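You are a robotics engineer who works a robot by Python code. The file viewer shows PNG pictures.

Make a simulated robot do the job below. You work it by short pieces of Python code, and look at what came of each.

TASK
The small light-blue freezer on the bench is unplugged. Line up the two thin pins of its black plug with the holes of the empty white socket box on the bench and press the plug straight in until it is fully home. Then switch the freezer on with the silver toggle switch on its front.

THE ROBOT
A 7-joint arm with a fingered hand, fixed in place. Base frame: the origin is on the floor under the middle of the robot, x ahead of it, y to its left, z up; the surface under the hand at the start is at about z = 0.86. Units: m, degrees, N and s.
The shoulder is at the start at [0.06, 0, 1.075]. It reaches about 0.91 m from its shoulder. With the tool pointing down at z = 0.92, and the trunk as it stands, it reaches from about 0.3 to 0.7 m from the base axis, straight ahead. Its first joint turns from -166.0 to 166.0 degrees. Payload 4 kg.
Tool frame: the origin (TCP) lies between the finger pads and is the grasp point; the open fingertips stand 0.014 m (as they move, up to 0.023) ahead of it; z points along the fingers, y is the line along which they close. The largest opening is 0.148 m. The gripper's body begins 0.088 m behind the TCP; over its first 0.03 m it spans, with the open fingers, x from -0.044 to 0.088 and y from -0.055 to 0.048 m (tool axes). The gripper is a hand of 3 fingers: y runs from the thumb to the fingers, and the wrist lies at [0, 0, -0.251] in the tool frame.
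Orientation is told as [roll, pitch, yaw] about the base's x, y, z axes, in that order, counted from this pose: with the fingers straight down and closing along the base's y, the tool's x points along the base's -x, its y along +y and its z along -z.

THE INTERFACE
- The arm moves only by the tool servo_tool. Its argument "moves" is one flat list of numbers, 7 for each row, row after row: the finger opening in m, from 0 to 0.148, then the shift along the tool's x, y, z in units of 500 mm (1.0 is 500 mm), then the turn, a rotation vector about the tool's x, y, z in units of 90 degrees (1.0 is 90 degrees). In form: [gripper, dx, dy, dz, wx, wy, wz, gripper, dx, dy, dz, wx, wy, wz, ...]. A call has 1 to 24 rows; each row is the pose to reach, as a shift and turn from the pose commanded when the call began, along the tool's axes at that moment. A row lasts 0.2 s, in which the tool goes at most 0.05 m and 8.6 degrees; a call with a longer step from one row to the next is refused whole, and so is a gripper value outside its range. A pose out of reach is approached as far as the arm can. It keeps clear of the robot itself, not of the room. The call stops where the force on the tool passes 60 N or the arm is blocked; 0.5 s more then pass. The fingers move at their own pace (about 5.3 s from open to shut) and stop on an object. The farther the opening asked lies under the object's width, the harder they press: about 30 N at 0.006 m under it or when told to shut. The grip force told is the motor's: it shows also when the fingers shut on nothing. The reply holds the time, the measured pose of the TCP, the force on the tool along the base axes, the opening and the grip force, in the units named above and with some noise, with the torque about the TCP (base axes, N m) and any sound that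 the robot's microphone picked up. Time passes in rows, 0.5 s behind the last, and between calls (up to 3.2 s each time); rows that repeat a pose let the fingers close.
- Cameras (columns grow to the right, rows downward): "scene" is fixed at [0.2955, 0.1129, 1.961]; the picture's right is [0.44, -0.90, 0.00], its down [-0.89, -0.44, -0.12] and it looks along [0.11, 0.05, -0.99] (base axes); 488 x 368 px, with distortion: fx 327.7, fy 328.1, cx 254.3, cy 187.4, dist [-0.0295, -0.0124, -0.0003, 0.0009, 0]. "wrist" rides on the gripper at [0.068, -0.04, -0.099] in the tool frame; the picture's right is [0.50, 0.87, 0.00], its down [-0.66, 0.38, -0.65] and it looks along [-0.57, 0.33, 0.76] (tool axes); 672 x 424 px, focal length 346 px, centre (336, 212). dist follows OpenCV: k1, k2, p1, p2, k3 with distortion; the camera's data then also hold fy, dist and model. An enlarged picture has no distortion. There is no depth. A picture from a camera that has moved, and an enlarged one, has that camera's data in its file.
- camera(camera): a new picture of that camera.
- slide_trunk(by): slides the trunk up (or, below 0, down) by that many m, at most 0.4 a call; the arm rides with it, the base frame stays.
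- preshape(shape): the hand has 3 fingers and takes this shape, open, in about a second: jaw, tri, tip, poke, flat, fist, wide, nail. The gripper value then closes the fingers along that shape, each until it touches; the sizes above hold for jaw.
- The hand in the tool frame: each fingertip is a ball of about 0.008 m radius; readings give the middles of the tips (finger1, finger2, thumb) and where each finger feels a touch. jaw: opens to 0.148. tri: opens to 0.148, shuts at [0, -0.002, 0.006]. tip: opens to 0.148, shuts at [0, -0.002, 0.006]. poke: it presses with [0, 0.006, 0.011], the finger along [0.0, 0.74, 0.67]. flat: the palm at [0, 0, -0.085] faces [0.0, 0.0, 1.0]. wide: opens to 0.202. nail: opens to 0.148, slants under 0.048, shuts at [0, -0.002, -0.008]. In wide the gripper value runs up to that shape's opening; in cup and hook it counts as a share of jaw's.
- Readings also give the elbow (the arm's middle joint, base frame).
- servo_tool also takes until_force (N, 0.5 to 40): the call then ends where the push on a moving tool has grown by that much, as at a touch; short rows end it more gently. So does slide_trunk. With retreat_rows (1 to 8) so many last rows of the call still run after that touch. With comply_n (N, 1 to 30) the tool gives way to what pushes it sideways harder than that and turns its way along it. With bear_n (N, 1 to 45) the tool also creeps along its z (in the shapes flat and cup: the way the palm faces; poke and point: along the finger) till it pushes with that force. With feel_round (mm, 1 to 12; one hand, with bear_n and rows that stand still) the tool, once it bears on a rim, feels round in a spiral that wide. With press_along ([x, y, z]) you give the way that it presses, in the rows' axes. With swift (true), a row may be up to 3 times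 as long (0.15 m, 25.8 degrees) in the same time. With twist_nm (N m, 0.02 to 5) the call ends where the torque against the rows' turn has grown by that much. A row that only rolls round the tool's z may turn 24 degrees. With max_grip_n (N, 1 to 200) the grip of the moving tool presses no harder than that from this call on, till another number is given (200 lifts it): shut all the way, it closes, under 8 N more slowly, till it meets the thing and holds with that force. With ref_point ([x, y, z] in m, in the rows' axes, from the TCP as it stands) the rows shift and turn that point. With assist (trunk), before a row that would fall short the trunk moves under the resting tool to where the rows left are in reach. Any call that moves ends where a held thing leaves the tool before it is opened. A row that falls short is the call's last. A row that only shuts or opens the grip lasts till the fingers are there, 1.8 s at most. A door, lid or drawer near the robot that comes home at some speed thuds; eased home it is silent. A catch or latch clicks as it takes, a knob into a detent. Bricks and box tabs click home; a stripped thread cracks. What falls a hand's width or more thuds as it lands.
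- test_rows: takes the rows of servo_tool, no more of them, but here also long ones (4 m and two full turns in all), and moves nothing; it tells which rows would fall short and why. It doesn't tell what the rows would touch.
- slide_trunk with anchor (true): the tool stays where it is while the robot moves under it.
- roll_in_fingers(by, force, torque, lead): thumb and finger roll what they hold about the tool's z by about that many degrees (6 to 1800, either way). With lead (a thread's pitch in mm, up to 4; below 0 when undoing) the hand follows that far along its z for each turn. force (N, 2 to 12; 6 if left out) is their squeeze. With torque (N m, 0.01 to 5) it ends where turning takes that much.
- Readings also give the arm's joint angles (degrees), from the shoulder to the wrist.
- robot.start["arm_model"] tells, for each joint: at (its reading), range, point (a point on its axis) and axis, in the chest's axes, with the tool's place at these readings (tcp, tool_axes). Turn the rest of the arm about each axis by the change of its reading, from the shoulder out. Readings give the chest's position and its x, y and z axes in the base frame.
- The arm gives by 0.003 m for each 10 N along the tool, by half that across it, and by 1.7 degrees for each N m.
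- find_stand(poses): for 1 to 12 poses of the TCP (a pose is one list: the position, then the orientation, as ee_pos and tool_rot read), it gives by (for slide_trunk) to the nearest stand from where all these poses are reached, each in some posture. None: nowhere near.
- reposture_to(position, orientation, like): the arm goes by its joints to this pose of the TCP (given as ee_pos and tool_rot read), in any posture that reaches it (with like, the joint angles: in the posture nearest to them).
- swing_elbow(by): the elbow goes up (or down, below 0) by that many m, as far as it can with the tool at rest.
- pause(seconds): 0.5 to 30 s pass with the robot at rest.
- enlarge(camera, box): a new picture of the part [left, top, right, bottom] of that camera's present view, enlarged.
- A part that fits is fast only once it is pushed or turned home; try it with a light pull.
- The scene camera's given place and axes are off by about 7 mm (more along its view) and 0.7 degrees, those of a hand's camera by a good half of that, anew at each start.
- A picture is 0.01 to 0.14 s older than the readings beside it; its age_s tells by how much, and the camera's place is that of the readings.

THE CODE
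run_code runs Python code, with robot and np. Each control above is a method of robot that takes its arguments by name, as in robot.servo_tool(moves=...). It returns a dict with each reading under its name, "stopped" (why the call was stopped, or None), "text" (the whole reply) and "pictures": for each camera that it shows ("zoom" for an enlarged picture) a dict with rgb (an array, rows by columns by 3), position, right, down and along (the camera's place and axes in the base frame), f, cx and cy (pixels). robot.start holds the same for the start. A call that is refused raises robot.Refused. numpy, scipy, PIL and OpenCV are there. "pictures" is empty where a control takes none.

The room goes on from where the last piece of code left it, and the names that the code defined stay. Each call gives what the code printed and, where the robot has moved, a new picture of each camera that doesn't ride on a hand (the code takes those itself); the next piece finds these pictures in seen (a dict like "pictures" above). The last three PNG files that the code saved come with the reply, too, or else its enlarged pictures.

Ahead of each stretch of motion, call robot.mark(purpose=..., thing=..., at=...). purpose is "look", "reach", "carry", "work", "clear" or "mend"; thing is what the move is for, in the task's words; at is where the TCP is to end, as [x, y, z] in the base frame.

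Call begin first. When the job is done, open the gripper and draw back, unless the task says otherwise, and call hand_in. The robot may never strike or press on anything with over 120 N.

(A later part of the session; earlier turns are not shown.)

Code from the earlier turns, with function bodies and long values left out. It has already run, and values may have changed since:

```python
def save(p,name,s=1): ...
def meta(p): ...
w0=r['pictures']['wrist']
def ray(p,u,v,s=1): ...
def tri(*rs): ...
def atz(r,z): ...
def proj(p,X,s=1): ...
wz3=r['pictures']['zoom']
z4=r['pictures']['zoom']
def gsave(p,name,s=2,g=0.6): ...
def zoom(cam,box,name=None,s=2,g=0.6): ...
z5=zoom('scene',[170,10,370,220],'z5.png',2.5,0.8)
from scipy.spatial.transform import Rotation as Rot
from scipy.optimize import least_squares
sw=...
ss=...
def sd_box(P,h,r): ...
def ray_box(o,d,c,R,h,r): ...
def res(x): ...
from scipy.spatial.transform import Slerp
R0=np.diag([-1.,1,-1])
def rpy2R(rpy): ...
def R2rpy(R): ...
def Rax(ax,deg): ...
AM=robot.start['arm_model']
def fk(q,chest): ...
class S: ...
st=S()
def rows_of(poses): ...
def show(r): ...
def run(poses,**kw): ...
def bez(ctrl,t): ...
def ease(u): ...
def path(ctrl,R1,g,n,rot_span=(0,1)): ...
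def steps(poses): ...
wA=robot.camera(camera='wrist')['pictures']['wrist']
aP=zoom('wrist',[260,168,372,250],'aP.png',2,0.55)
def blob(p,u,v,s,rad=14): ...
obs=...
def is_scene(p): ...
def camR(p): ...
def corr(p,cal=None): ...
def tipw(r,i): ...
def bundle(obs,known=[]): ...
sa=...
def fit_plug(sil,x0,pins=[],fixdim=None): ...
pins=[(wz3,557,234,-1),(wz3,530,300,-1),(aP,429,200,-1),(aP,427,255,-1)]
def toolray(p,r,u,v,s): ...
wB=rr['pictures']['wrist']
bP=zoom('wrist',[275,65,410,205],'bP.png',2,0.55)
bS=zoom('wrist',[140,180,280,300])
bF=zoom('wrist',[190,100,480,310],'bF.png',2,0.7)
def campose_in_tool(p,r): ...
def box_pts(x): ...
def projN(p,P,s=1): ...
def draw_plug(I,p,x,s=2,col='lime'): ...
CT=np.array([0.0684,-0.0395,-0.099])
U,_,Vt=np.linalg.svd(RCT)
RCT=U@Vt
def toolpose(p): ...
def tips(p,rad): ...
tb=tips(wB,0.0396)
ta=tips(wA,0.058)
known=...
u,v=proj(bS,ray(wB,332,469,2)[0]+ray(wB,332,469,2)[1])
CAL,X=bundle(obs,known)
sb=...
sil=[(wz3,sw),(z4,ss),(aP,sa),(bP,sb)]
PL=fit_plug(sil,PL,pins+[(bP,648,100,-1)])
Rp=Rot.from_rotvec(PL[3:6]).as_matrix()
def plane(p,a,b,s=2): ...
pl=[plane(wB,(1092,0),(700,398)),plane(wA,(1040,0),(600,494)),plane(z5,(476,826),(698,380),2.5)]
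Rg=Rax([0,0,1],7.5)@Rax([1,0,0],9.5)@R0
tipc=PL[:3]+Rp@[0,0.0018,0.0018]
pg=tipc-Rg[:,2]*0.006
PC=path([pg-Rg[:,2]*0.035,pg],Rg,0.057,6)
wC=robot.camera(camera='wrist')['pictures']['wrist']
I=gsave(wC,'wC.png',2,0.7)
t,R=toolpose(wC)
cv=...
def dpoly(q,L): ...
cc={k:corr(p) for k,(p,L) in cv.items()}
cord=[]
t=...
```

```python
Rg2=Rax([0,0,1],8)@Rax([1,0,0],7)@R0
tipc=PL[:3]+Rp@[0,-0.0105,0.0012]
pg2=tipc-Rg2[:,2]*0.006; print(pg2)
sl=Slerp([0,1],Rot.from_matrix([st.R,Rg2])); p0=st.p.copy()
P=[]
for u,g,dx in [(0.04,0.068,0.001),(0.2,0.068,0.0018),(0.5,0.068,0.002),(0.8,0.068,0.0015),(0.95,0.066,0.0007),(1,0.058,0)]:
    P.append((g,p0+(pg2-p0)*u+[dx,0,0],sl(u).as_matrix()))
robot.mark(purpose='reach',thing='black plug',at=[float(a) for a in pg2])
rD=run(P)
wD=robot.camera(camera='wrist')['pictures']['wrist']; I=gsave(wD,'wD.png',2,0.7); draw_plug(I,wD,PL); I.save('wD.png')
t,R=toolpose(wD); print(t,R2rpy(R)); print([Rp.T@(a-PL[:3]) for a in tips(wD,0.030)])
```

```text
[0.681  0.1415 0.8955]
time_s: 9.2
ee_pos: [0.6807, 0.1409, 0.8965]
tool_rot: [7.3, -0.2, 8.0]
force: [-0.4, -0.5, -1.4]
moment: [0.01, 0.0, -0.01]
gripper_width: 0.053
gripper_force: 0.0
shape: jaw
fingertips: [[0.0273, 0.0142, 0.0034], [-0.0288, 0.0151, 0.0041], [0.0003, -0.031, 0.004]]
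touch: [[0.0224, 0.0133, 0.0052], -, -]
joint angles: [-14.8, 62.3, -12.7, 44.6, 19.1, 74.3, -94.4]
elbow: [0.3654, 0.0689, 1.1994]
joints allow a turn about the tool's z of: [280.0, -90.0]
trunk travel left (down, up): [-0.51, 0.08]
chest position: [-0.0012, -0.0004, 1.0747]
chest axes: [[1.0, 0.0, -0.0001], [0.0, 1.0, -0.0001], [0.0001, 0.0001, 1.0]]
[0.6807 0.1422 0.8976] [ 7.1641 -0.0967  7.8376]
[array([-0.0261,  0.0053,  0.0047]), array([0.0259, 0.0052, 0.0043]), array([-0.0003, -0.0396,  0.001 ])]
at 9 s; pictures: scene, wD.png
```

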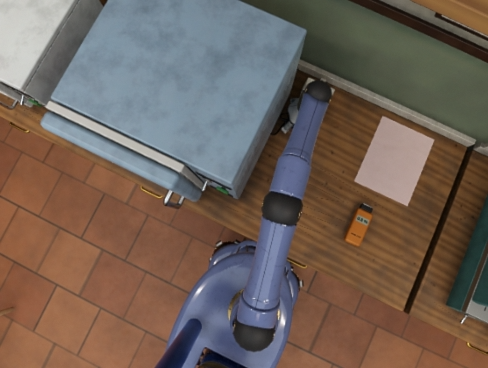

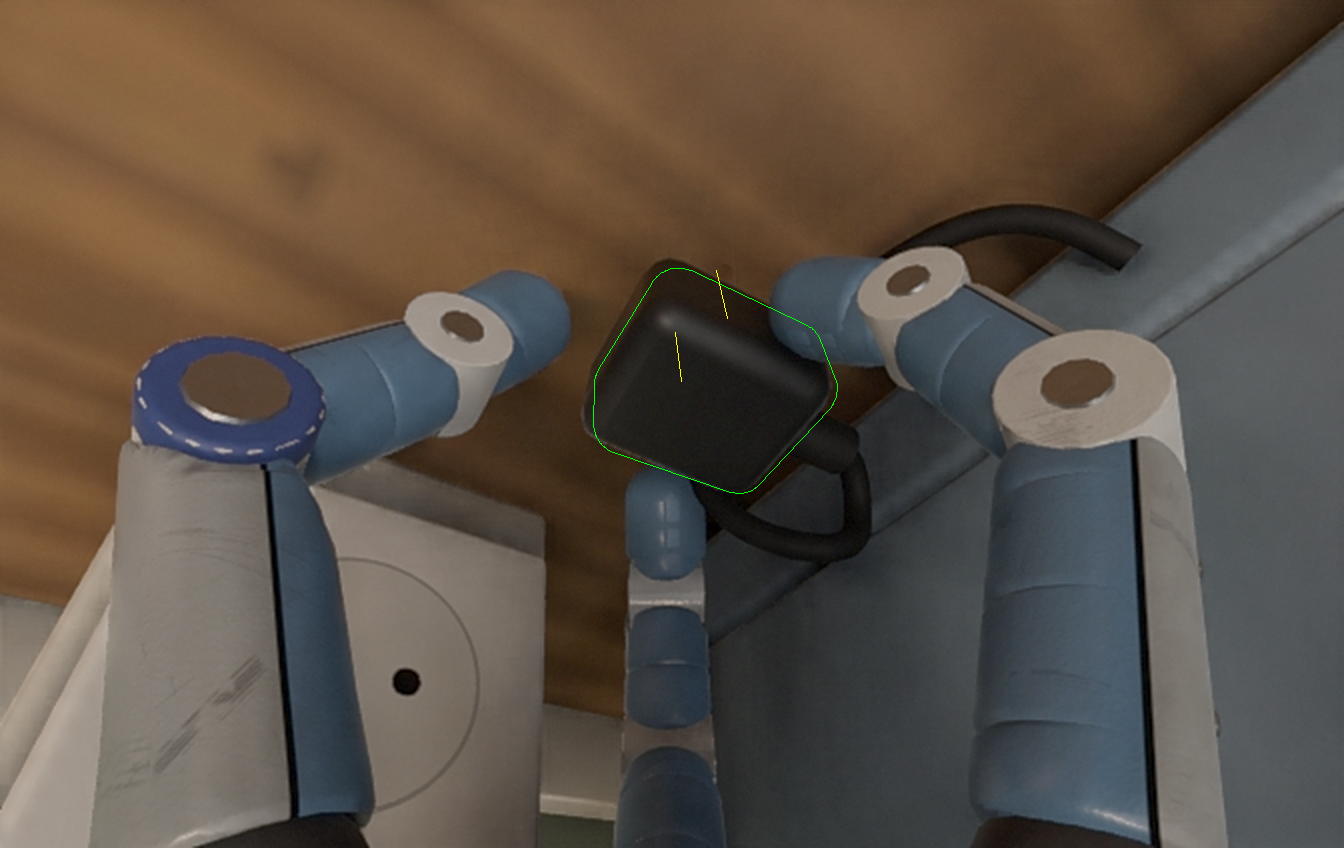

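```python
p1=pg2+[0,0,-0.003]
robot.mark(purpose='reach',thing='black plug',at=[float(a) for a in p1])
rE=run([(0.058,p1,Rg2),(0.058,p1,Rg2),(0.0,p1,Rg2),(0.0,p1,Rg2)])
wE=robot.camera(camera='wrist')['pictures']['wrist']; I=gsave(wE,'wE.png',2,0.6); draw_plug(I,wE,PL); I.save('wE.png')
t,R=toolpose(wE); print(t,R2rpy(R))
eP=zoom('wrist',[240,115,450,290],'eP.png',2,0.5)
```

```text
time_s: 12.0
ee_pos: [0.6811, 0.1422, 0.893]
tool_rot: [7.3, -0.1, 8.0]
force: [0.1, 0.1, -0.9]
mean force: [0.3, 0.02, 0.37]
moment: [0.01, 0.01, 0.0]
gripper_width: 0.0336
gripper_force: 14.1
shape: jaw
fingertips: [[0.0288, 0.0151, 0.006], [-0.0214, 0.0118, 0.0046], [0.0, -0.017, 0.0047]]
touch: [[0.0243, 0.0152, 0.0063], -, [0.0004, -0.0125, 0.0054]]
joint angles: [-14.8, 62.7, -12.6, 44.5, 19.1, 74.0, -94.4]
elbow: [0.3677, 0.0724, 1.1958]
joints allow a turn about the tool's z of: [280.0, -90.0]
trunk travel left (down, up): [-0.51, 0.08]
chest position: [-0.0012, -0.0004, 1.0747]
chest axes: [[1.0, 0.0001, -0.0001], [-0.0001, 1.0, -0.0001], [0.0001, 0.0001, 1.0]]
[0.6816 0.141  0.8932] [ 7.1917 -0.0403  7.9254]
at 12 s; pictures: scene, wE.png, eP.png
```

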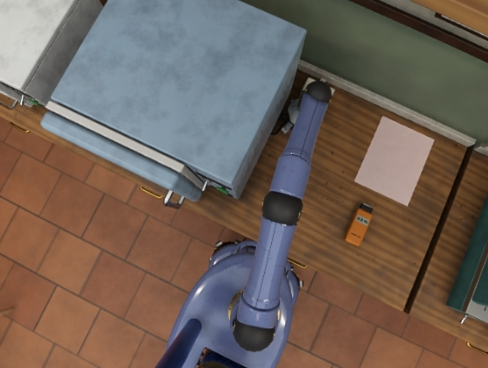

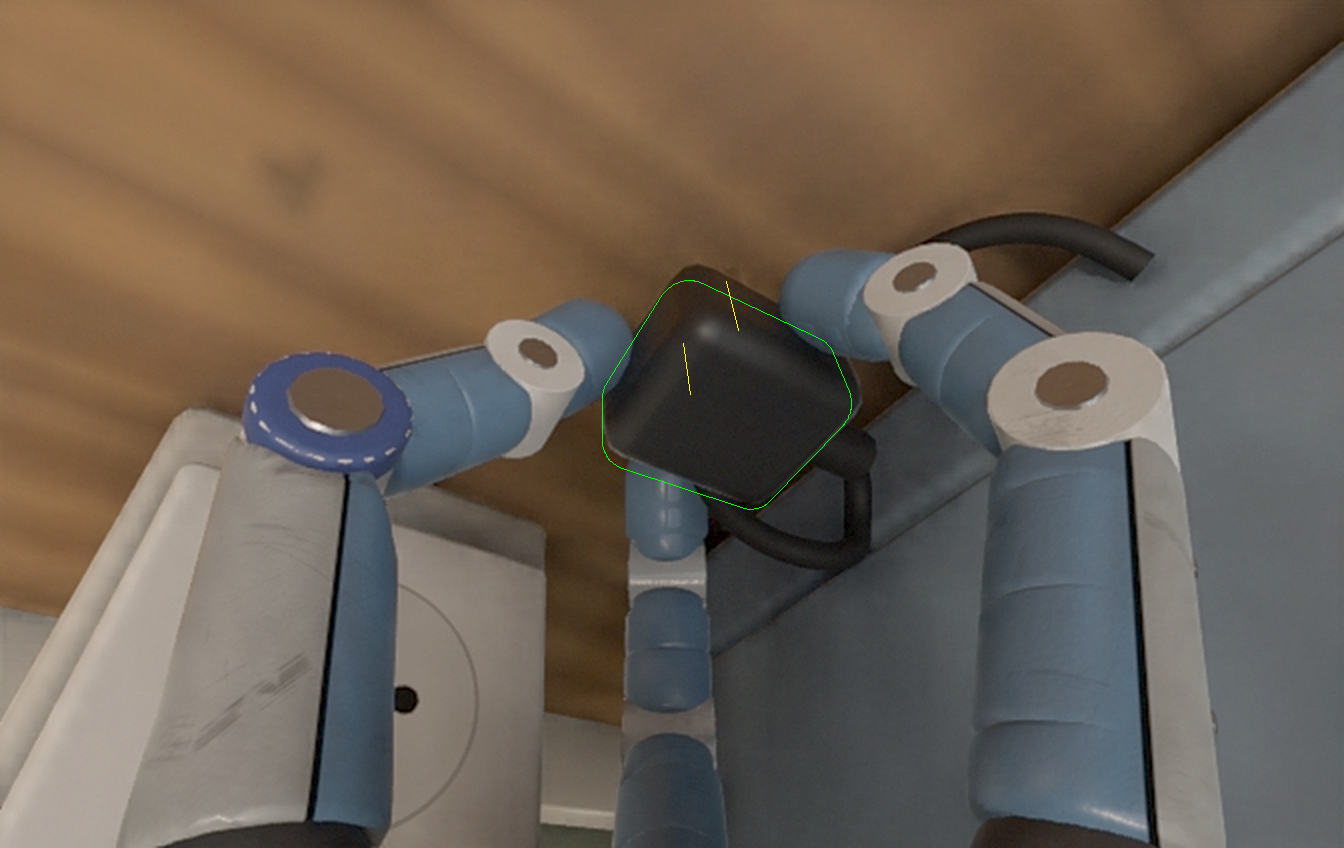

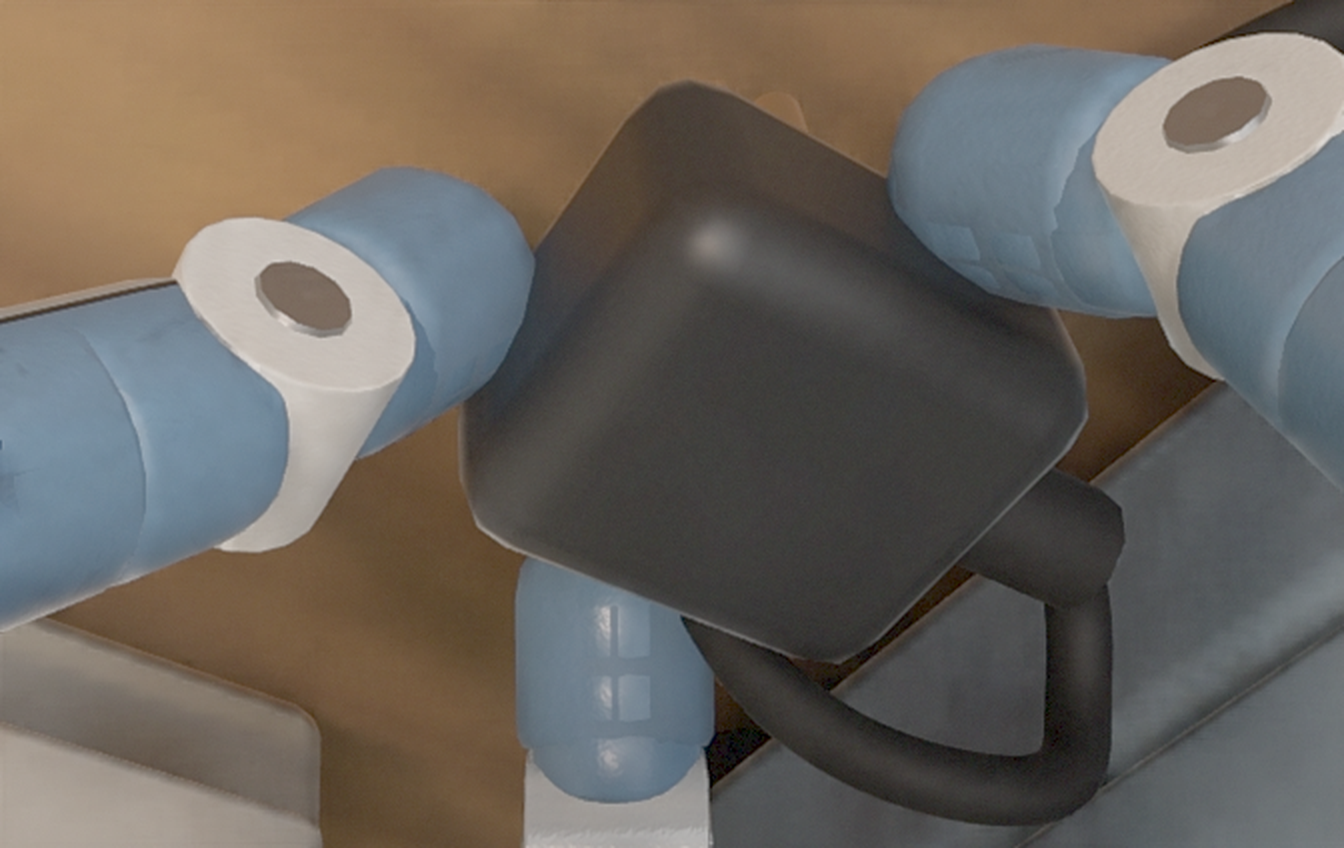

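```python
se=[(690,81),(720,90),(755,106),(810,136),(880,175),(1062,320),(1080,365),(1086,410),(1072,442),(1050,470),(955,567),(880,640),(838,662),(790,655),(680,616),(590,580),(510,548),(476,520),(463,475),(461,410),(540,250),(590,175),(630,118),(660,92)]
DIM=PL[6:10].copy()
PE=fit_plug([(eP,se)],PL,[(eP,779,108,-1)],DIM)
def in_tool(x,p):
    t,R=toolpose(p); Rp_=Rot.from_rotvec(x[3:6]).as_matrix(); return R.T@(x[:3]-t),R.T@Rp_
c,Rr=in_tool(PE,eP); print(c,Rr,np.degrees(Rot.from_matrix(Rr@R0).as_rotvec()))
print([Rr.T@(np.array(a)-c) for a in rE['fingertips']])
rF=run([(0.0,p1,Rg2)]*2)
```

```text
[ 0.6759  0.151   0.8901  0.0608 -0.0198  0.1005] [ 3.4845 -1.1356  5.7589] max 0.2511003954579049 rms 0.12171903742725075
[0.0043 0.0102 0.0044] [[-0.999  -0.0371  0.0244]
 [-0.0354  0.9972  0.0666]
 [-0.0268  0.0657 -0.9975]] [ 3.7948 -1.4661  2.0772]
[array([-0.0247,  0.0041, -0.0007]), array([ 0.0256,  0.0026, -0.0008]), array([ 0.0052, -0.0269, -0.0023])]
time_s: 12.5
ee_pos: [0.6812, 0.1421, 0.893]
tool_rot: [7.3, -0.1, 8.0]
force: [-0.4, 0.4, -0.1]
mean force: [-0.25, -0.01, -0.02]
moment: [0.01, 0.01, 0.07]
gripper_width: 0.0336
gripper_force: 13.2
shape: jaw
fingertips: [[0.0287, 0.0166, 0.0061], [-0.0222, 0.011, 0.0049], [-0.0001, -0.0169, 0.0042]]
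touch: [[0.0238, 0.016, 0.0059], -, [0.0009, -0.011, 0.0047]]
joint angles: [-14.8, 62.7, -12.6, 44.5, 19.1, 74.0, -94.4]
elbow: [0.3677, 0.0724, 1.1958]
joints allow a turn about the tool's z of: [280.0, -90.0]
trunk travel left (down, up): [-0.51, 0.08]
chest position: [-0.0012, -0.0004, 1.0747]
chest axes: [[1.0, 0.0, -0.0001], [0.0, 1.0, -0.0001], [0.0001, 0.0001, 1.0]]
at 13 s; pictures: scene
```

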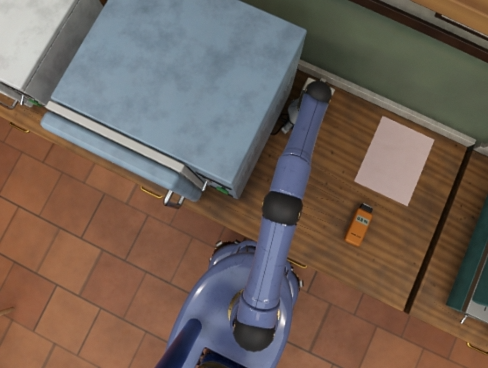

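```python
chest=np.array([-0.0012,-0.0004,1.0747]); LIM=np.array(AM['range'])
def ik(p,R,q0,chest=chest,w=0.0005,lim=True,elbow_y=None):
    def f(q):
        t,Rq,pts=fk(q,chest)
        e=np.r_[(t-p)*10,Rot.from_matrix(Rq@R.T).as_rotvec()*3,(q-q0)*w]
        if elbow_y is not None: e=np.r_[e,(pts[3][1]-elbow_y)*3]
        return e
    s=least_squares(f,np.clip(q0,LIM[:,0]+.01,LIM[:,1]-.01) if lim else q0,bounds=(LIM[:,0],LIM[:,1]) if lim else (-np.inf,np.inf))
    return s.x,np.abs(s.fun[:6]).max()
H=(X['h+']+X['h-'])/2; print('holes',H)
# plug frame at the socket: pz=-x, py=-z
Rpl=np.array([np.cross([0,0,-1],[-1,0,0]),[0,0,-1],[-1,0,0]],float).T
Rins=Rpl@Rr.T; pins_c=H-[0.012,0,0]; pins_t=pins_c-Rins@c
print(Rins,R2rpy(Rins),pins_t)
for dz in (0,0.08,-0.1):
  for ey in (-0.08,-0.04,0,0.04,0.07,0.1,0.13):
    q,e=ik(pins_t,Rins,np.array([-14,50,0,90,0,-50,-170.]),chest+[0,0,dz],lim=False,elbow_y=ey); print(dz,ey,q.round(1),round(e,4),fk(q,chest+[0,0,dz])[2][3])
```

```text
holes [0.7522 0.1159 0.9236]
[[-0.0244 -0.0666  0.9975]
 [-0.999  -0.0354 -0.0268]
 [ 0.0371 -0.9972 -0.0657]] [-86.2305   2.124   88.6031] [0.7367 0.1206 0.9339]
0 -0.08 [  18.7   68.4   46.   104.1    5.4  -74.2 -225.4] 0.0007 [ 0.3726 -0.079   1.1749]
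0 -0.04 [  11.    62.4   35.2  104.1    9.8  -72.9 -215.5] 0.0005 [ 0.3693 -0.0393  1.2042]
0 0 [   2.6   58.3   24.2  104.1   13.5  -71.2 -206.6] 0.0004 [0.363  0.0005 1.2234]
0 0.04 [  -6.3   55.8   12.9  104.1   16.7  -69.  -198.2] 0.0003 [0.3544 0.0403 1.2347]
0 0.07 [ -13.3   54.9    4.1  104.1   18.9  -67.2 -192.1] 0.0003 [0.3466 0.0702 1.2385]
0 0.1 [ -20.4   54.9   -4.7  104.1   20.9  -65.1 -185.9] 0.0002 [0.3377 0.1    1.2384]
0 0.13 [ -27.5   55.9  -13.6  104.1   22.7  -62.9 -179.5] 0.0002 [0.3276 0.1298 1.2342]
0.08 -0.08 [  17.8   81.    44.1   97.2   -3.   -76.8 -225.4] 0.0007 [ 0.3871 -0.0789  1.1817]
0.08 -0.04 [  10.2   75.    33.8   97.2    3.1  -76.8 -215.2] 0.0005 [ 0.3901 -0.0392  1.2128]
0.08 0 [   2.4   70.9   23.7   97.2    8.5  -75.9 -206.2] 0.0004 [0.3881 0.0005 1.2335]
0.08 0.04 [  -5.7   68.3   13.5   97.2   13.3  -74.4 -197.8] 0.0003 [0.3823 0.0403 1.2461]
0.08 0.07 [ -11.9   67.3    5.8   97.2   16.7  -72.8 -191.7] 0.0003 [0.3757 0.0702 1.2509]
0.08 0.1 [ -18.3   67.2   -2.1   97.2   20.   -70.9 -185.6] 0.0002 [0.3672 0.1    1.2519]
0.08 0.13 [ -24.8   67.8  -10.1   97.2   23.1  -68.6 -179.5] 0.0002 [0.3568 0.1299 1.2488]
-0.1 -0.08 [  21.4   54.3   50.7  108.    15.7  -67.2 -227.7] 0.0007 [ 0.3363 -0.0789  1.1523]
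-0.1 -0.04 [  13.1   47.9   38.5  108.    18.2  -64.4 -217.8] 0.0006 [ 0.326  -0.0392  1.1792]
-0.1 0 [   3.2   43.5   25.3  108.    20.   -61.6 -208.7] 0.0005 [0.3151 0.0006 1.1961]
-0.1 0.04 [  -7.9   41.1   11.   108.    21.3  -58.7 -199.9] 0.0004 [0.3037 0.0403 1.205 ]
-0.1 0.07 [ -16.7   40.5   -0.1  108.    21.9  -56.5 -193.4] 0.0003 [0.2949 0.0701 1.207 ]
-0.1 0.1 [ -25.5   41.1  -11.2  108.    22.2  -54.3 -186.6] 0.0002 [0.2859 0.0999 1.205 ]
-0.1 0.13 [ -34.    42.8  -22.   108.    22.2  -52.  -179.5] 0.0002 [0.2767 0.1297 1.1989]
at 13 s; pictures: none, as the robot has not moved
```

```python
HP=np.array([[sx*0.044,sy*0.048,z] for sx in(-1,1) for sy in(-1,1) for z in(-0.088,-0.136)]+[[0.088,-0.05,-0.1],[0.058,0.04,-0.05],[-0.058,0.04,-0.05],[0,-0.062,-0.05]]+[[0.042*np.cos(a),0.042*np.sin(a),-0.251] for a in np.arange(0,6.28,0.785)])
def carry(u):
    # u 0..1 -> plug centre and tool rotation
    cen=bez([PE[:3],PE[:3]+[0,-0.004,0.04],[0.672,0.118,0.935],[0.68,0.116,0.926],H-[0.031+0.018,0,0]],u)
    a=np.clip((u-0.08)/0.92,0,1); b=np.clip((u-0.15)/0.85,0,1)
    Rb=Rax([0,1,0],-86.2*a)@Rax([1,0,0],7*(1-np.clip(u/0.45,0,1))-3*np.sin(np.pi*a)**2)@Rax([0,0,1],8+82*b)@R0
    Re=Rax([0,1,0],-86.2)@Rax([0,0,1],90)@R0; Rs=Rax([1,0,0],7)@Rax([0,0,1],8)@R0
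    R=Rb@Rot.from_rotvec(u*Rot.from_matrix(Re.T@Rins).as_rotvec()+(1-u)*Rot.from_matrix(Rs.T@Rg2).as_rotvec()).as_matrix()
    return cen-R@c+(1-u)*(p1-(PE[:3]-Rg2@c)),R
PK=[(0.0,*carry(ease(i/24))) for i in range(1,25)]
print(steps(PK))
q=np.array(rF['joint angles'])
for g,p,R in PK:
    q,e=ik(p,R,q,w=np.array([2,2,2,1,.3,.3,.3])*0.001); W=HP@R.T+p
    print(p,q.round(0),round(e,3),'ymax',W[:,1].max().round(3),'zmin',W[:,2].min().round(3),'xmax',W[:,0].max().round(3),fk(q,chest)[2][3])
print(robot.test_rows(moves=rows_of(PK))['text'])
```

```text
(np.float64(0.005068244498273427), np.float64(6.971885442681472))
[0.681  0.1411 0.8962] [-15.  63. -13.  43.  18.  75. -94.] 0.0 ymax 0.184 zmin 0.939 xmax 0.734 [0.3664 0.0723 1.1961]
[0.681  0.1404 0.9003] [-15.  63. -13.  43.  18.  76. -94.] 0.0 ymax 0.184 zmin 0.943 xmax 0.734 [0.366  0.0726 1.1969]
[0.6809 0.1393 0.9048] [-15.  62. -13.  43.  17.  76. -94.] 0.0 ymax 0.184 zmin 0.948 xmax 0.733 [0.3644 0.0732 1.2006]
[0.6806 0.1379 0.9096] [-16.  58. -13.  51.  16.  69. -94.] 0.001 ymax 0.184 zmin 0.954 xmax 0.73 [0.3526 0.0762 1.2246]
[0.6804 0.1361 0.9144] [-17.  54. -12.  58.  15.  62. -95.] 0.001 ymax 0.184 zmin 0.959 xmax 0.725 [0.3402 0.0786 1.2456]
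[0.6806 0.1344 0.919 ] [-18.  50. -12.  65.  13.  55. -99.] 0.001 ymax 0.186 zmin 0.958 xmax 0.718 [0.3279 0.0804 1.2638]
[0.6808 0.1325 0.9234] [ -19.   47.  -12.   71.   10.   48. -102.] 0.0 ymax 0.189 zmin 0.955 xmax 0.714 [0.3155 0.0818 1.2798]
[0.681  0.1305 0.9273] [ -20.   44.  -12.   77.    6.   41. -104.] 0.0 ymax 0.191 zmin 0.952 xmax 0.708 [0.3035 0.0829 1.2935]
[0.6811 0.1284 0.9308] [ -22.   41.  -11.   83.    1.   34. -104.] 0.0 ymax 0.193 zmin 0.948 xmax 0.701 [0.2924 0.084  1.3049]
[0.6812 0.1263 0.9336] [ -23.   39.  -11.   88.   -6.   27. -102.] 0.0 ymax 0.195 zmin 0.944 xmax 0.694 [0.2827 0.0852 1.3139]
[0.6814 0.1244 0.9359] [-24.  37. -11.  92. -18.  20. -95.] 0.0 ymax 0.197 zmin 0.939 xmax 0.686 [0.2747 0.0871 1.3205]
[0.6818 0.1226 0.9375] [-25.  36. -11.  97. -36.  14. -81.] 0.0 ymax 0.197 zmin 0.934 xmax 0.682 [0.2684 0.089  1.3252]
[0.6824 0.1211 0.9386] [-26.  36. -12. 101. -71.  10. -50.] 0.001 ymax 0.195 zmin 0.929 xmax 0.68 [0.2643 0.0917 1.3277]
[0.6831 0.12   0.9392] [ -26.   35.  -11.  105. -112.   13.  -14.] 0.001 ymax 0.194 zmin 0.924 xmax 0.677 [0.2636 0.0915 1.3283]
[0.684  0.1191 0.9394] [ -26.   36.  -10.  108. -133.   19.    3.] 0.0 ymax 0.193 zmin 0.919 xmax 0.674 [0.2652 0.0925 1.3266]
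[0.6852 0.1186 0.9392] [ -26.   37.  -10.  111. -144.   26.    9.] 0.0 ymax 0.191 zmin 0.914 xmax 0.671 [0.2689 0.0947 1.3227]
[0.6866 0.1183 0.9388] [ -26.   38.  -10.  113. -150.   33.   11.] 0.0 ymax 0.19 zmin 0.91 xmax 0.668 [0.2745 0.0977 1.3167]
[0.6882 0.1183 0.9381] [ -26.   40.  -10.  114. -153.   40.   10.] 0.0 ymax 0.188 zmin 0.907 xmax 0.665 [0.2814 0.1012 1.3089]
[0.69   0.1186 0.9374] [ -26.   42.  -10.  114. -155.   47.    9.] 0.0 ymax 0.186 zmin 0.905 xmax 0.662 [0.289  0.105  1.2996]
[0.692  0.1189 0.9366] [ -26.   45.   -9.  115. -157.   53.    7.] 0.0 ymax 0.185 zmin 0.903 xmax 0.66 [0.2969 0.1087 1.2893]
[0.694  0.1193 0.9358] [ -26.   47.   -9.  114. -157.   58.    5.] 0.0 ymax 0.183 zmin 0.901 xmax 0.658 [0.3045 0.1123 1.2786]
[0.696  0.1198 0.935 ] [ -26.   49.   -9.  114. -157.   62.    3.] 0.0 ymax 0.181 zmin 0.899 xmax 0.656 [0.3115 0.1154 1.2681]
[0.6979 0.1202 0.9344] [ -26.   51.   -9.  113. -157.   66.    0.] 0.0 ymax 0.18 zmin 0.896 xmax 0.655 [0.3175 0.1181 1.2584]
[0.6997 0.1206 0.9339] [ -26.   53.   -9.  112. -157.   69.   -1.] 0.0 ymax 0.178 zmin 0.89 xmax 0.654 [0.3224 0.1202 1.2498]
every row is in reach
fingertips at the last pose, as now bent (base frame): [[0.704, 0.091, 0.918], [0.705, 0.142, 0.922], [0.705, 0.121, 0.95]]
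at 13 s; pictures: scene
```

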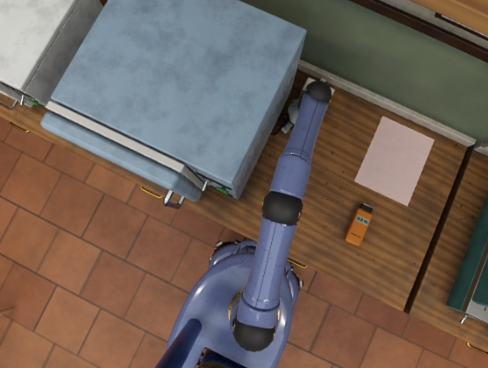

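```python
def carry2(u):
    p,R=carry(u); return p+[0,-0.013*np.sin(np.pi*u)**2,0],R
PK=[(0.0,*carry2(ease(i/24))) for i in range(1,25)]
print(max((HP@R.T+p)[:,1].max() for g,p,R in PK)); print(robot.test_rows(moves=rows_of(PK))['text'])
robot.mark(purpose='carry',thing='black plug',at=[float(a) for a in PK[-1][1]])
rG=run(PK[:9])
wG=robot.camera(camera='wrist')['pictures']['wrist']; I=gsave(wG,'wG.png',2,0.6)
def held(p,c,Rr):
    t,R=toolpose(p); return np.r_[t+R@c,Rot.from_matrix(R@Rr).as_rotvec(),DIM]
draw_plug(I,wG,held(wG,c,Rr)); I.save('wG.png')
```

```text
0.18454070652654142
every row is in reach
fingertips at the last pose, as now bent (base frame): [[0.704, 0.091, 0.918], [0.705, 0.142, 0.922], [0.705, 0.121, 0.95]]
time_s: 14.7
ee_pos: [0.6803, 0.1193, 0.9289]
tool_rot: [-12.2, -20.8, 29.7]
force: [0.8, -0.4, -0.7]
moment: [0.03, 0.03, 0.01]
gripper_width: 0.003
gripper_force: 0.0
shape: jaw
fingertips: [[0.0062, -0.002, 0.0004], [-0.0071, 0.0012, 0.0006], [-0.0003, 0.011, -0.0086]]
joint angles: [-24.7, 41.2, -17.4, 84.1, 9.5, 33.0, -110.6]
elbow: [0.2887, 0.0934, 1.303]
joints allow a turn about the tool's z of: [320.0, -100.0]
trunk travel left (down, up): [-0.511, 0.079]
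chest position: [0.0003, -0.0001, 1.0763]
chest axes: [[1.0, -0.0002, -0.0003], [0.0002, 1.0, 0.0], [0.0003, 0.0, 1.0]]
stopped in row 9: the held thing left the tool; the commanded pose is now the measured one
at 15 s; pictures: scene, wG.png
```

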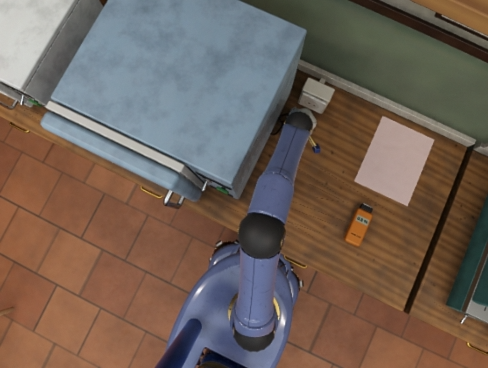

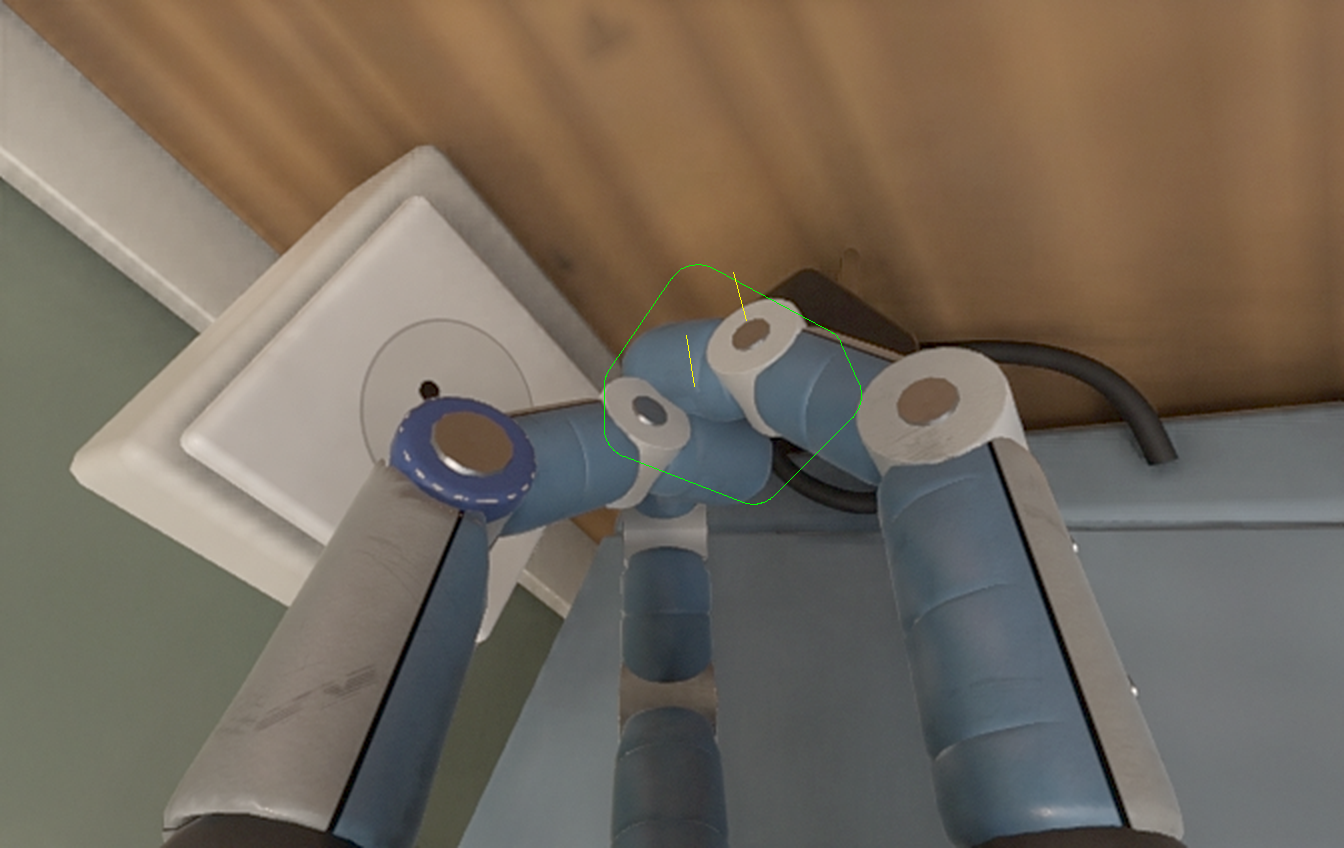

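```python
gS=zoom('wrist',[30,60,320,330])
pB2=np.array([0.680,0.140,0.945])
robot.mark(purpose='mend',thing='black plug',at=[float(a) for a in pB2])
P=path([st.p+[0,0,0.015],pB2],Rax([0,0,1],8)@Rax([1,0,0],8)@R0,0.072,11)
rH=run(P)
wH=robot.camera(camera='wrist')['pictures']['wrist']; I=gsave(wH,'wH.png',2,0.6); draw_plug(I,wH,PL); I.save('wH.png')
hP=zoom('wrist',[275,60,450,220],'hP.png',2,0.5)
```

```text
time_s: 17.4
ee_pos: [0.679, 0.1395, 0.9451]
tool_rot: [8.0, 0.0, 8.0]
force: [0.6, -0.1, 0.1]
moment: [0.02, -0.01, 0.04]
gripper_width: 0.072
gripper_force: 0.2
shape: jaw
fingertips: [[0.0382, 0.0223, 0.0054], [-0.0388, 0.0213, 0.0057], [0.0, -0.0441, 0.0063]]
joint angles: [-14.0, 59.7, -12.8, 41.1, 19.5, 80.5, -94.0]
elbow: [0.3607, 0.0686, 1.2143]
joints allow a turn about the tool's z of: [270.0, -80.0]
trunk travel left (down, up): [-0.511, 0.079]
chest position: [0.0001, -0.0, 1.0763]
chest axes: [[1.0, 0.0, -0.0001], [0.0, 1.0, -0.0001], [0.0001, 0.0001, 1.0]]
at 17 s; pictures: scene, wH.png, hP.png
```

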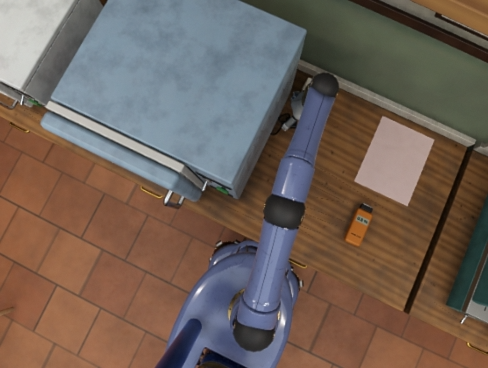

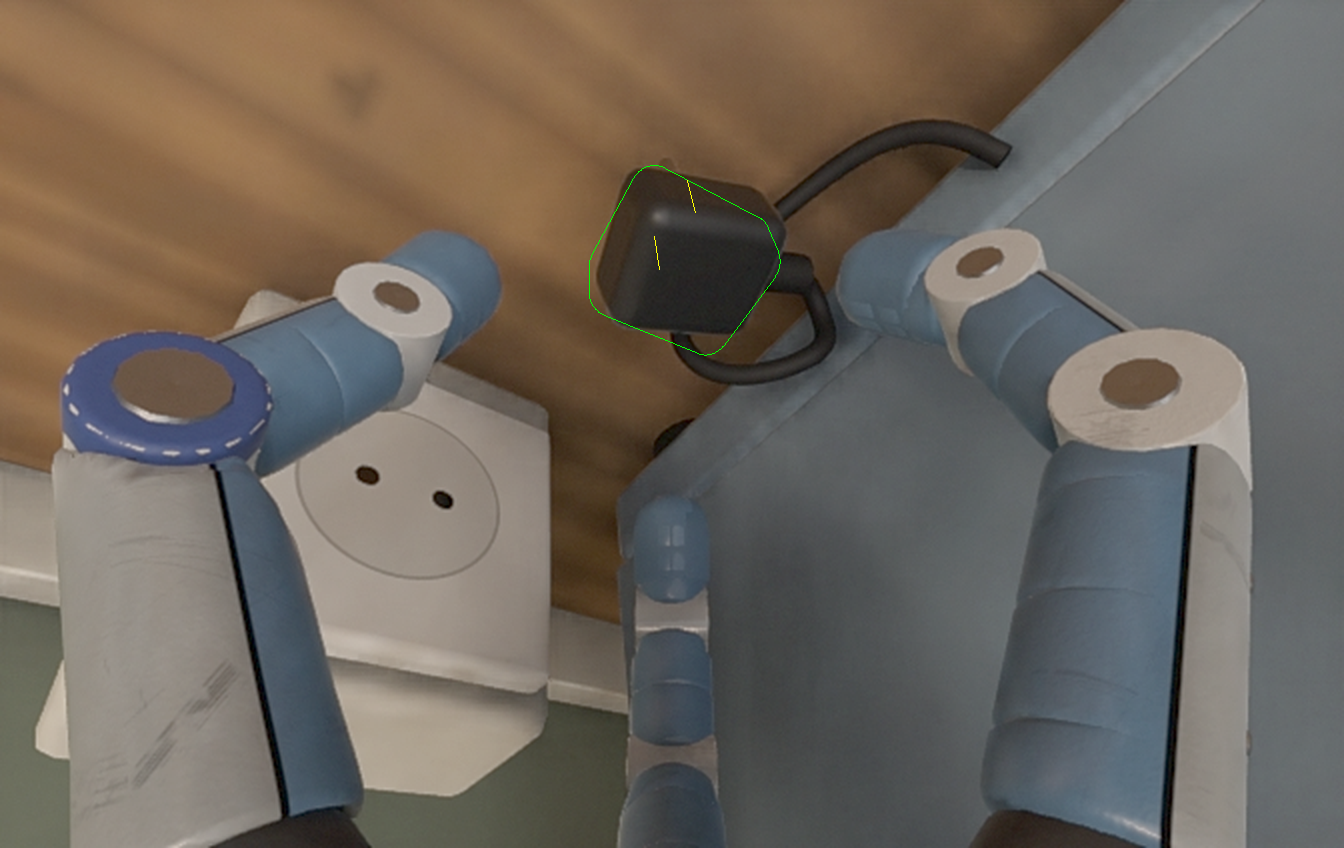

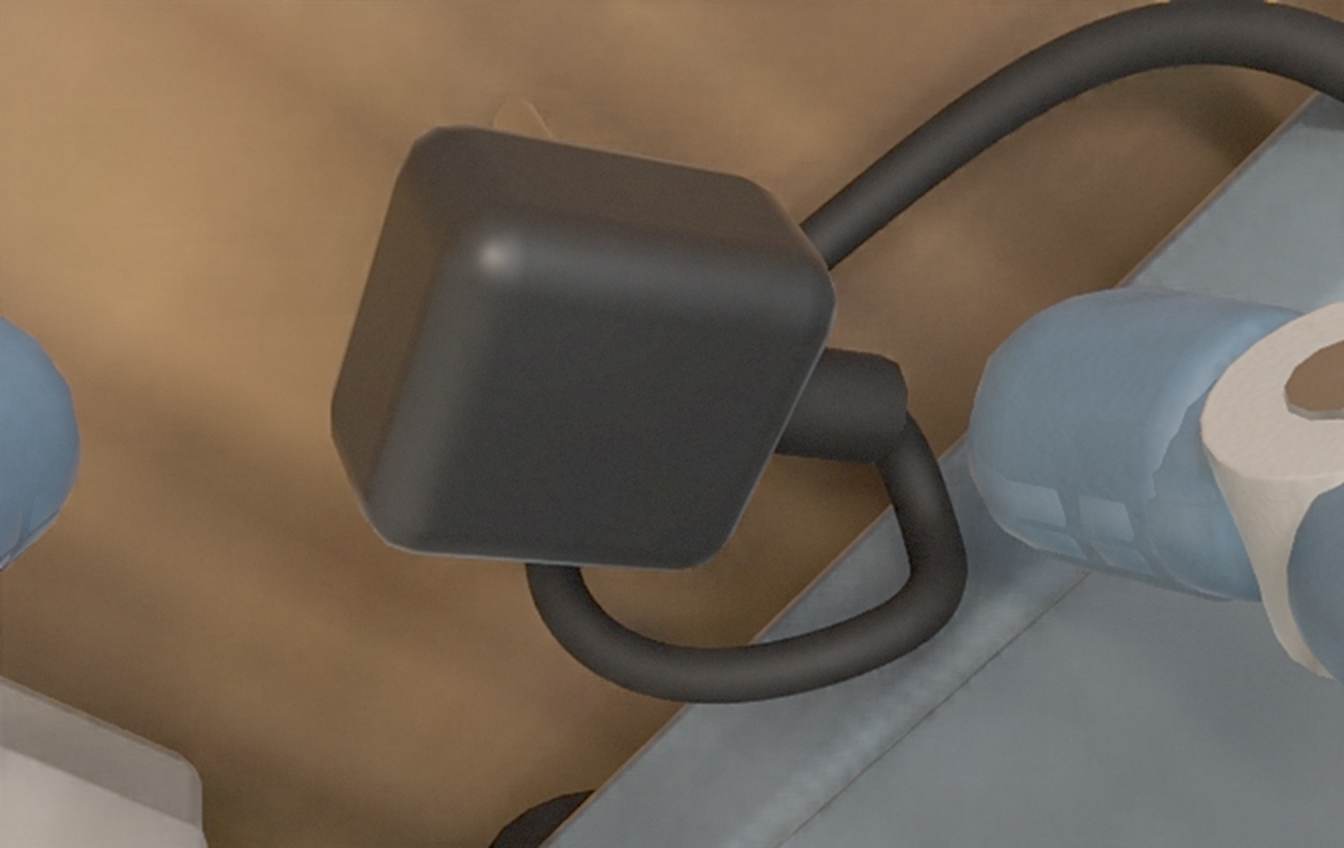

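```python
sh=[(445,128),(490,129),(555,140),(650,158),(745,177),(772,195),(800,226),(828,270),(835,310),(822,350),(775,455),(735,530),(712,560),(675,569),(590,565),(510,559),(420,552),(385,543),(360,505),(335,445),(332,400),(355,315),(385,220),(402,165),(420,137)]
PH=fit_plug([(hP,sh)],np.r_[PL[:3],-0.15,0,0.35],[(hP,515,115,-1)],DIM)
sg=[(808,269),(790,277),(770,292),(838,280),(870,303),(905,331)]
PH=fit_plug([(hP,sh),(wG,sg)],PH,[(hP,515,115,-1),(wG,850,258,-1)],DIM)
RH=Rot.from_rotvec(PH[3:6]).as_matrix(); print(RH, Rot.from_matrix(RH).as_euler('xyz',degrees=True))
print('pin tips',[PH[:3]+RH@[s*.0095,0,-.029] for s in(-1,1)],'relief',PH[:3]+RH@[0,.034,0.001])
Lg=[(778,445),(785,467),(805,486),(835,498),(875,503)]
cG=corr(wG)
for uv in [(895,440),(920,500),(938,560),(925,610),(880,640),(800,665),(720,676),(650,670),(595,645),(562,605),(552,570)]:
    o,d=ray(corr(hP),*uv,2); e,t=min((dpoly(proj(cG,o+t*d,2),Lg),t) for t in np.arange(0.15,0.24,0.0005)); P=o+t*d; print(P,round(e,1),RH.T@(P-PH[:3]))
```

```text
[ 0.6761  0.1522  0.8896 -0.1863 -0.0247  0.3437] [-10.6754  -1.4147  19.6945] max 0.30440100824688854 rms 0.14651424045179853
[ 0.6763  0.1523  0.8892 -0.1643 -0.0601  0.3488] [-9.4127 -3.4421 19.9848] max 0.822176625487932 rms 0.3038186013191701
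[[ 0.9382 -0.3351 -0.0869]
 [ 0.3449  0.9266  0.1498]
 [ 0.0303 -0.1705  0.9849]] [-9.8208 -1.7348 20.1846]
pin tips [array([0.6699, 0.1446, 0.8604]), array([0.6877, 0.1512, 0.8609])] relief [0.6648 0.1839 0.8844]
[0.6543 0.1612 0.9227] 21.4 [-0.0165  0.0099  0.0362]
[0.6586 0.1703 0.9187] 21.1 [-0.0095  0.0176  0.0333]
[0.6663 0.1855 0.9077] 20.5 [0.0027 0.031  0.0241]
[0.6749 0.1967 0.8987] 9.4 [0.0144 0.04   0.0161]
[0.6814 0.1973 0.8965] 0.1 [0.0206 0.0388 0.0135]
[0.6868 0.1894 0.9001] 0.1 [0.023  0.029  0.0154]
[0.6925 0.1831 0.9002] 0.2 [0.0261 0.0213 0.014 ]
[0.7001 0.1817 0.8925] 0.0 [0.0326 0.0187 0.0056]
[0.7015 0.1753 0.8909] 8.5 [0.0317 0.0126 0.0029]
[0.6928 0.1618 0.9023] 16.2 [0.0192 0.001  0.0129]
[0.6862 0.154  0.9094] 15.9 [ 0.0105 -0.0052  0.0193]
at 17 s; pictures: none, as the robot has not moved
```

```python
piv=PH[:3]+RH@[0,0,-0.029]
Rt=Rax([0,0,1],20)@Rax([1,0,0],-2)
Rg3=Rax([0,0,1],20)@Rax([1,0,0],6)@Rax([0,0,1],-30)@R0
tipc=piv+Rt@[-0.0035,0,0.029+0.001]
pg3=tipc-Rg3[:,2]*0.006; print(pg3,R2rpy(Rg3))
pg3a=pg3+Rt@[0,0.002,0]
for rad in (0.04,0.031): print([ (RH.T@(pg3a+Rg3@[rad*np.cos(a),rad*np.sin(a),0.006]-PH[:3])) for a in np.radians([30,150,270])])
W=HP@Rg3.T+pg3a; print(W[:,1].max(),W[:,0].max())
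robot.mark(purpose='mend',thing='black plug',at=[float(a) for a in pg3a])
P=path([pg3a-Rg3[:,2]*0.03,pg3a],Rg3,0.066,7,(0,0.55)); print(steps(P))
rI=run(P,until_force=5)
wI=robot.camera(camera='wrist')['pictures']['wrist']; I=gsave(wI,'wI.png',2,0.6); draw_plug(I,wI,PH); I.save('wI.png')
t,R=toolpose(wI); print(t,R2rpy(R))
```

```text
[0.6754 0.1471 0.8966] [ 5.2009  2.9959 -9.8639]
[array([-0.0224,  0.0312,  0.0111]), array([ 0.0374, -0.002 , -0.0001]), array([-0.0228, -0.0355, -0.0077])]
[array([-0.0179,  0.0237,  0.0089]), array([ 0.0284, -0.002 ,  0.0001]), array([-0.0182, -0.028 , -0.0058])]
0.1949324370316682 0.7405349744205655
(np.float64(0.00884352665731476), np.float64(5.611881097819972))
time_s: 19.9
ee_pos: [0.6745, 0.1488, 0.8973]
tool_rot: [5.5, 3.0, -9.8]
force: [-0.3, -0.6, -0.2]
moment: [0.04, -0.01, 0.0]
gripper_width: 0.0663
gripper_force: 0.1
shape: jaw
fingertips: [[0.0349, 0.02, 0.0056], [-0.0345, 0.0197, 0.0061], [-0.0004, -0.0415, 0.0061]]
joint angles: [-16.8, 62.6, -15.4, 44.4, 20.5, 75.8, -76.0]
elbow: [0.3657, 0.0829, 1.1997]
joints allow a turn about the tool's z of: [260.0, -100.0]
trunk travel left (down, up): [-0.511, 0.079]
chest position: [-0.0, -0.0, 1.0763]
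chest axes: [[1.0, 0.0, 0.0], [0.0, 1.0, -0.0001], [0.0, 0.0001, 1.0]]
[0.6737 0.1491 0.8972] [ 5.4516  3.0905 -9.7501]
at 20 s; pictures: scene, wI.png
```

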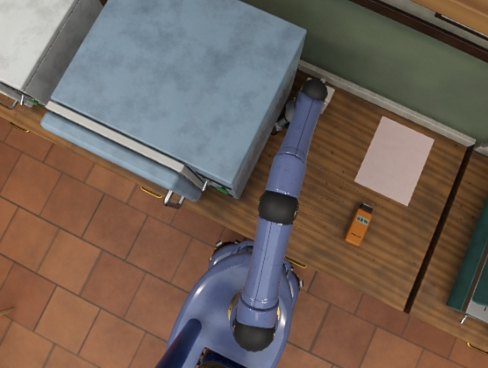

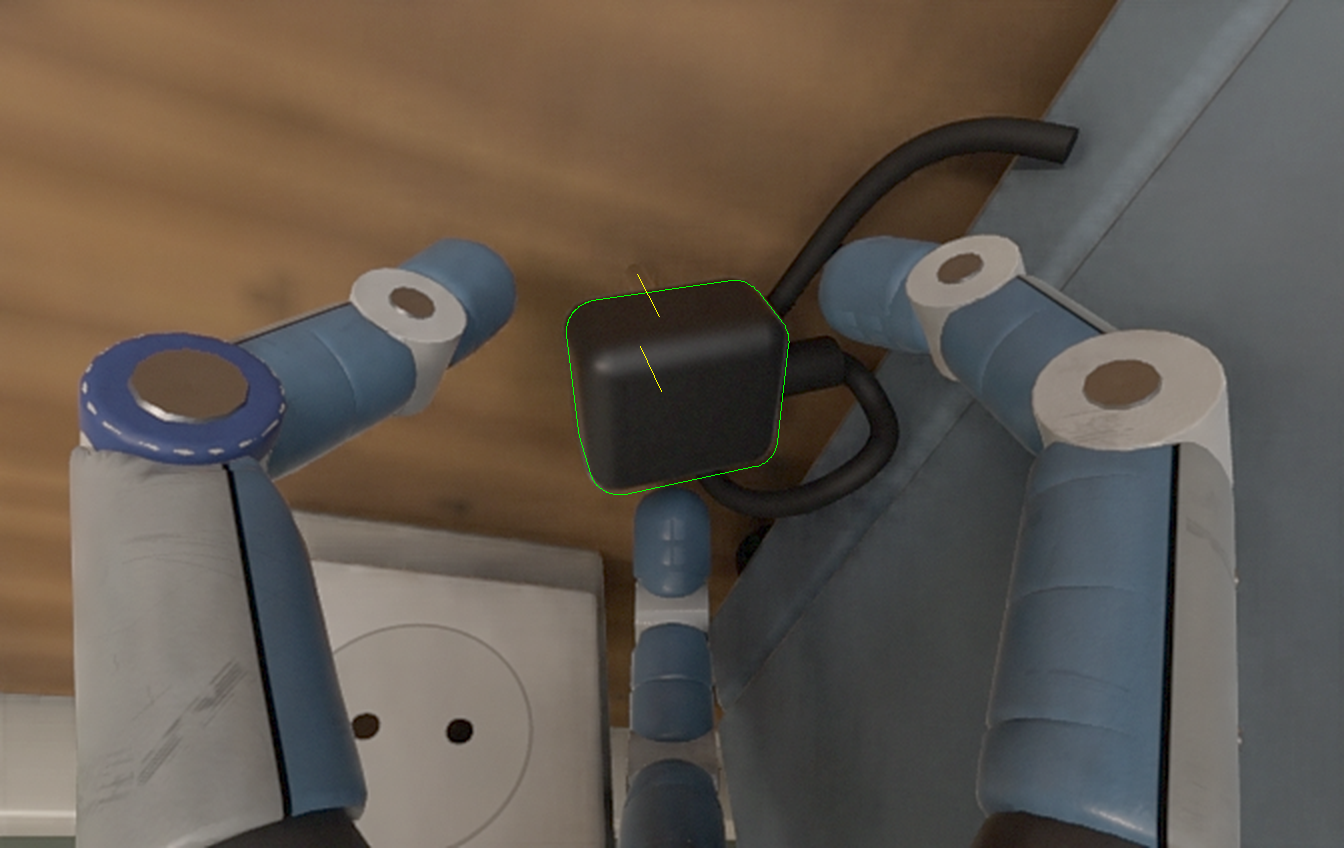

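```python
ex,ey=Rax([0,0,1],20)[:,0],Rax([0,0,1],20)[:,1]
pa=pg3a+ex*0.0015+[0,0,-0.0035]
P=[(0.057,pg3a+ex*0.001+ey*0.0005+[0,0,-0.002],Rg3),(0.057,pa+ey*0.0005,Rg3),(0.057,pa-ey*0.001,Rg3),(0.057,pa-ey*0.003+[0,0,0.0005],Rg3),(0.057,pa-ey*0.005+[0,0,0.0015],Rg3),(0.057,pa-ey*0.006+[0,0,0.002],Rg3)]
robot.mark(purpose='mend',thing='black plug',at=[float(a) for a in P[-1][1]])
rJ=run(P,max_grip_n=4)
wJ=robot.camera(camera='wrist')['pictures']['wrist']; I=gsave(wJ,'wJ.png',2,0.6); draw_plug(I,wJ,PH); I.save('wJ.png')
t,R=toolpose(wJ); print(t,R2rpy(R))
jP=zoom('wrist',[240,115,450,290],'jP.png',2,0.5)
```

```text
time_s: 21.5
ee_pos: [0.6785, 0.1442, 0.8943]
tool_rot: [5.5, 3.0, -9.8]
force: [-0.1, -0.1, 0.3]
moment: [0.0, -0.01, 0.03]
gripper_width: 0.0581
gripper_force: 0.0
shape: jaw
fingertips: [[0.0321, 0.0185, 0.0058], [-0.031, 0.0177, 0.0061], [-0.0005, -0.0361, 0.006]]
joint angles: [-16.1, 63.6, -15.3, 42.6, 20.4, 76.5, -76.2]
elbow: [0.3692, 0.079, 1.1944]
joints allow a turn about the tool's z of: [260.0, -100.0]
trunk travel left (down, up): [-0.511, 0.079]
chest position: [0.0001, 0.0001, 1.0763]
chest axes: [[1.0, 0.0, -0.0001], [0.0, 1.0, -0.0001], [0.0001, 0.0001, 1.0]]
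[0.6781 0.1439 0.8963] [ 5.4839  2.9522 -9.7887]
at 21 s; pictures: scene, wJ.png, jP.png
```

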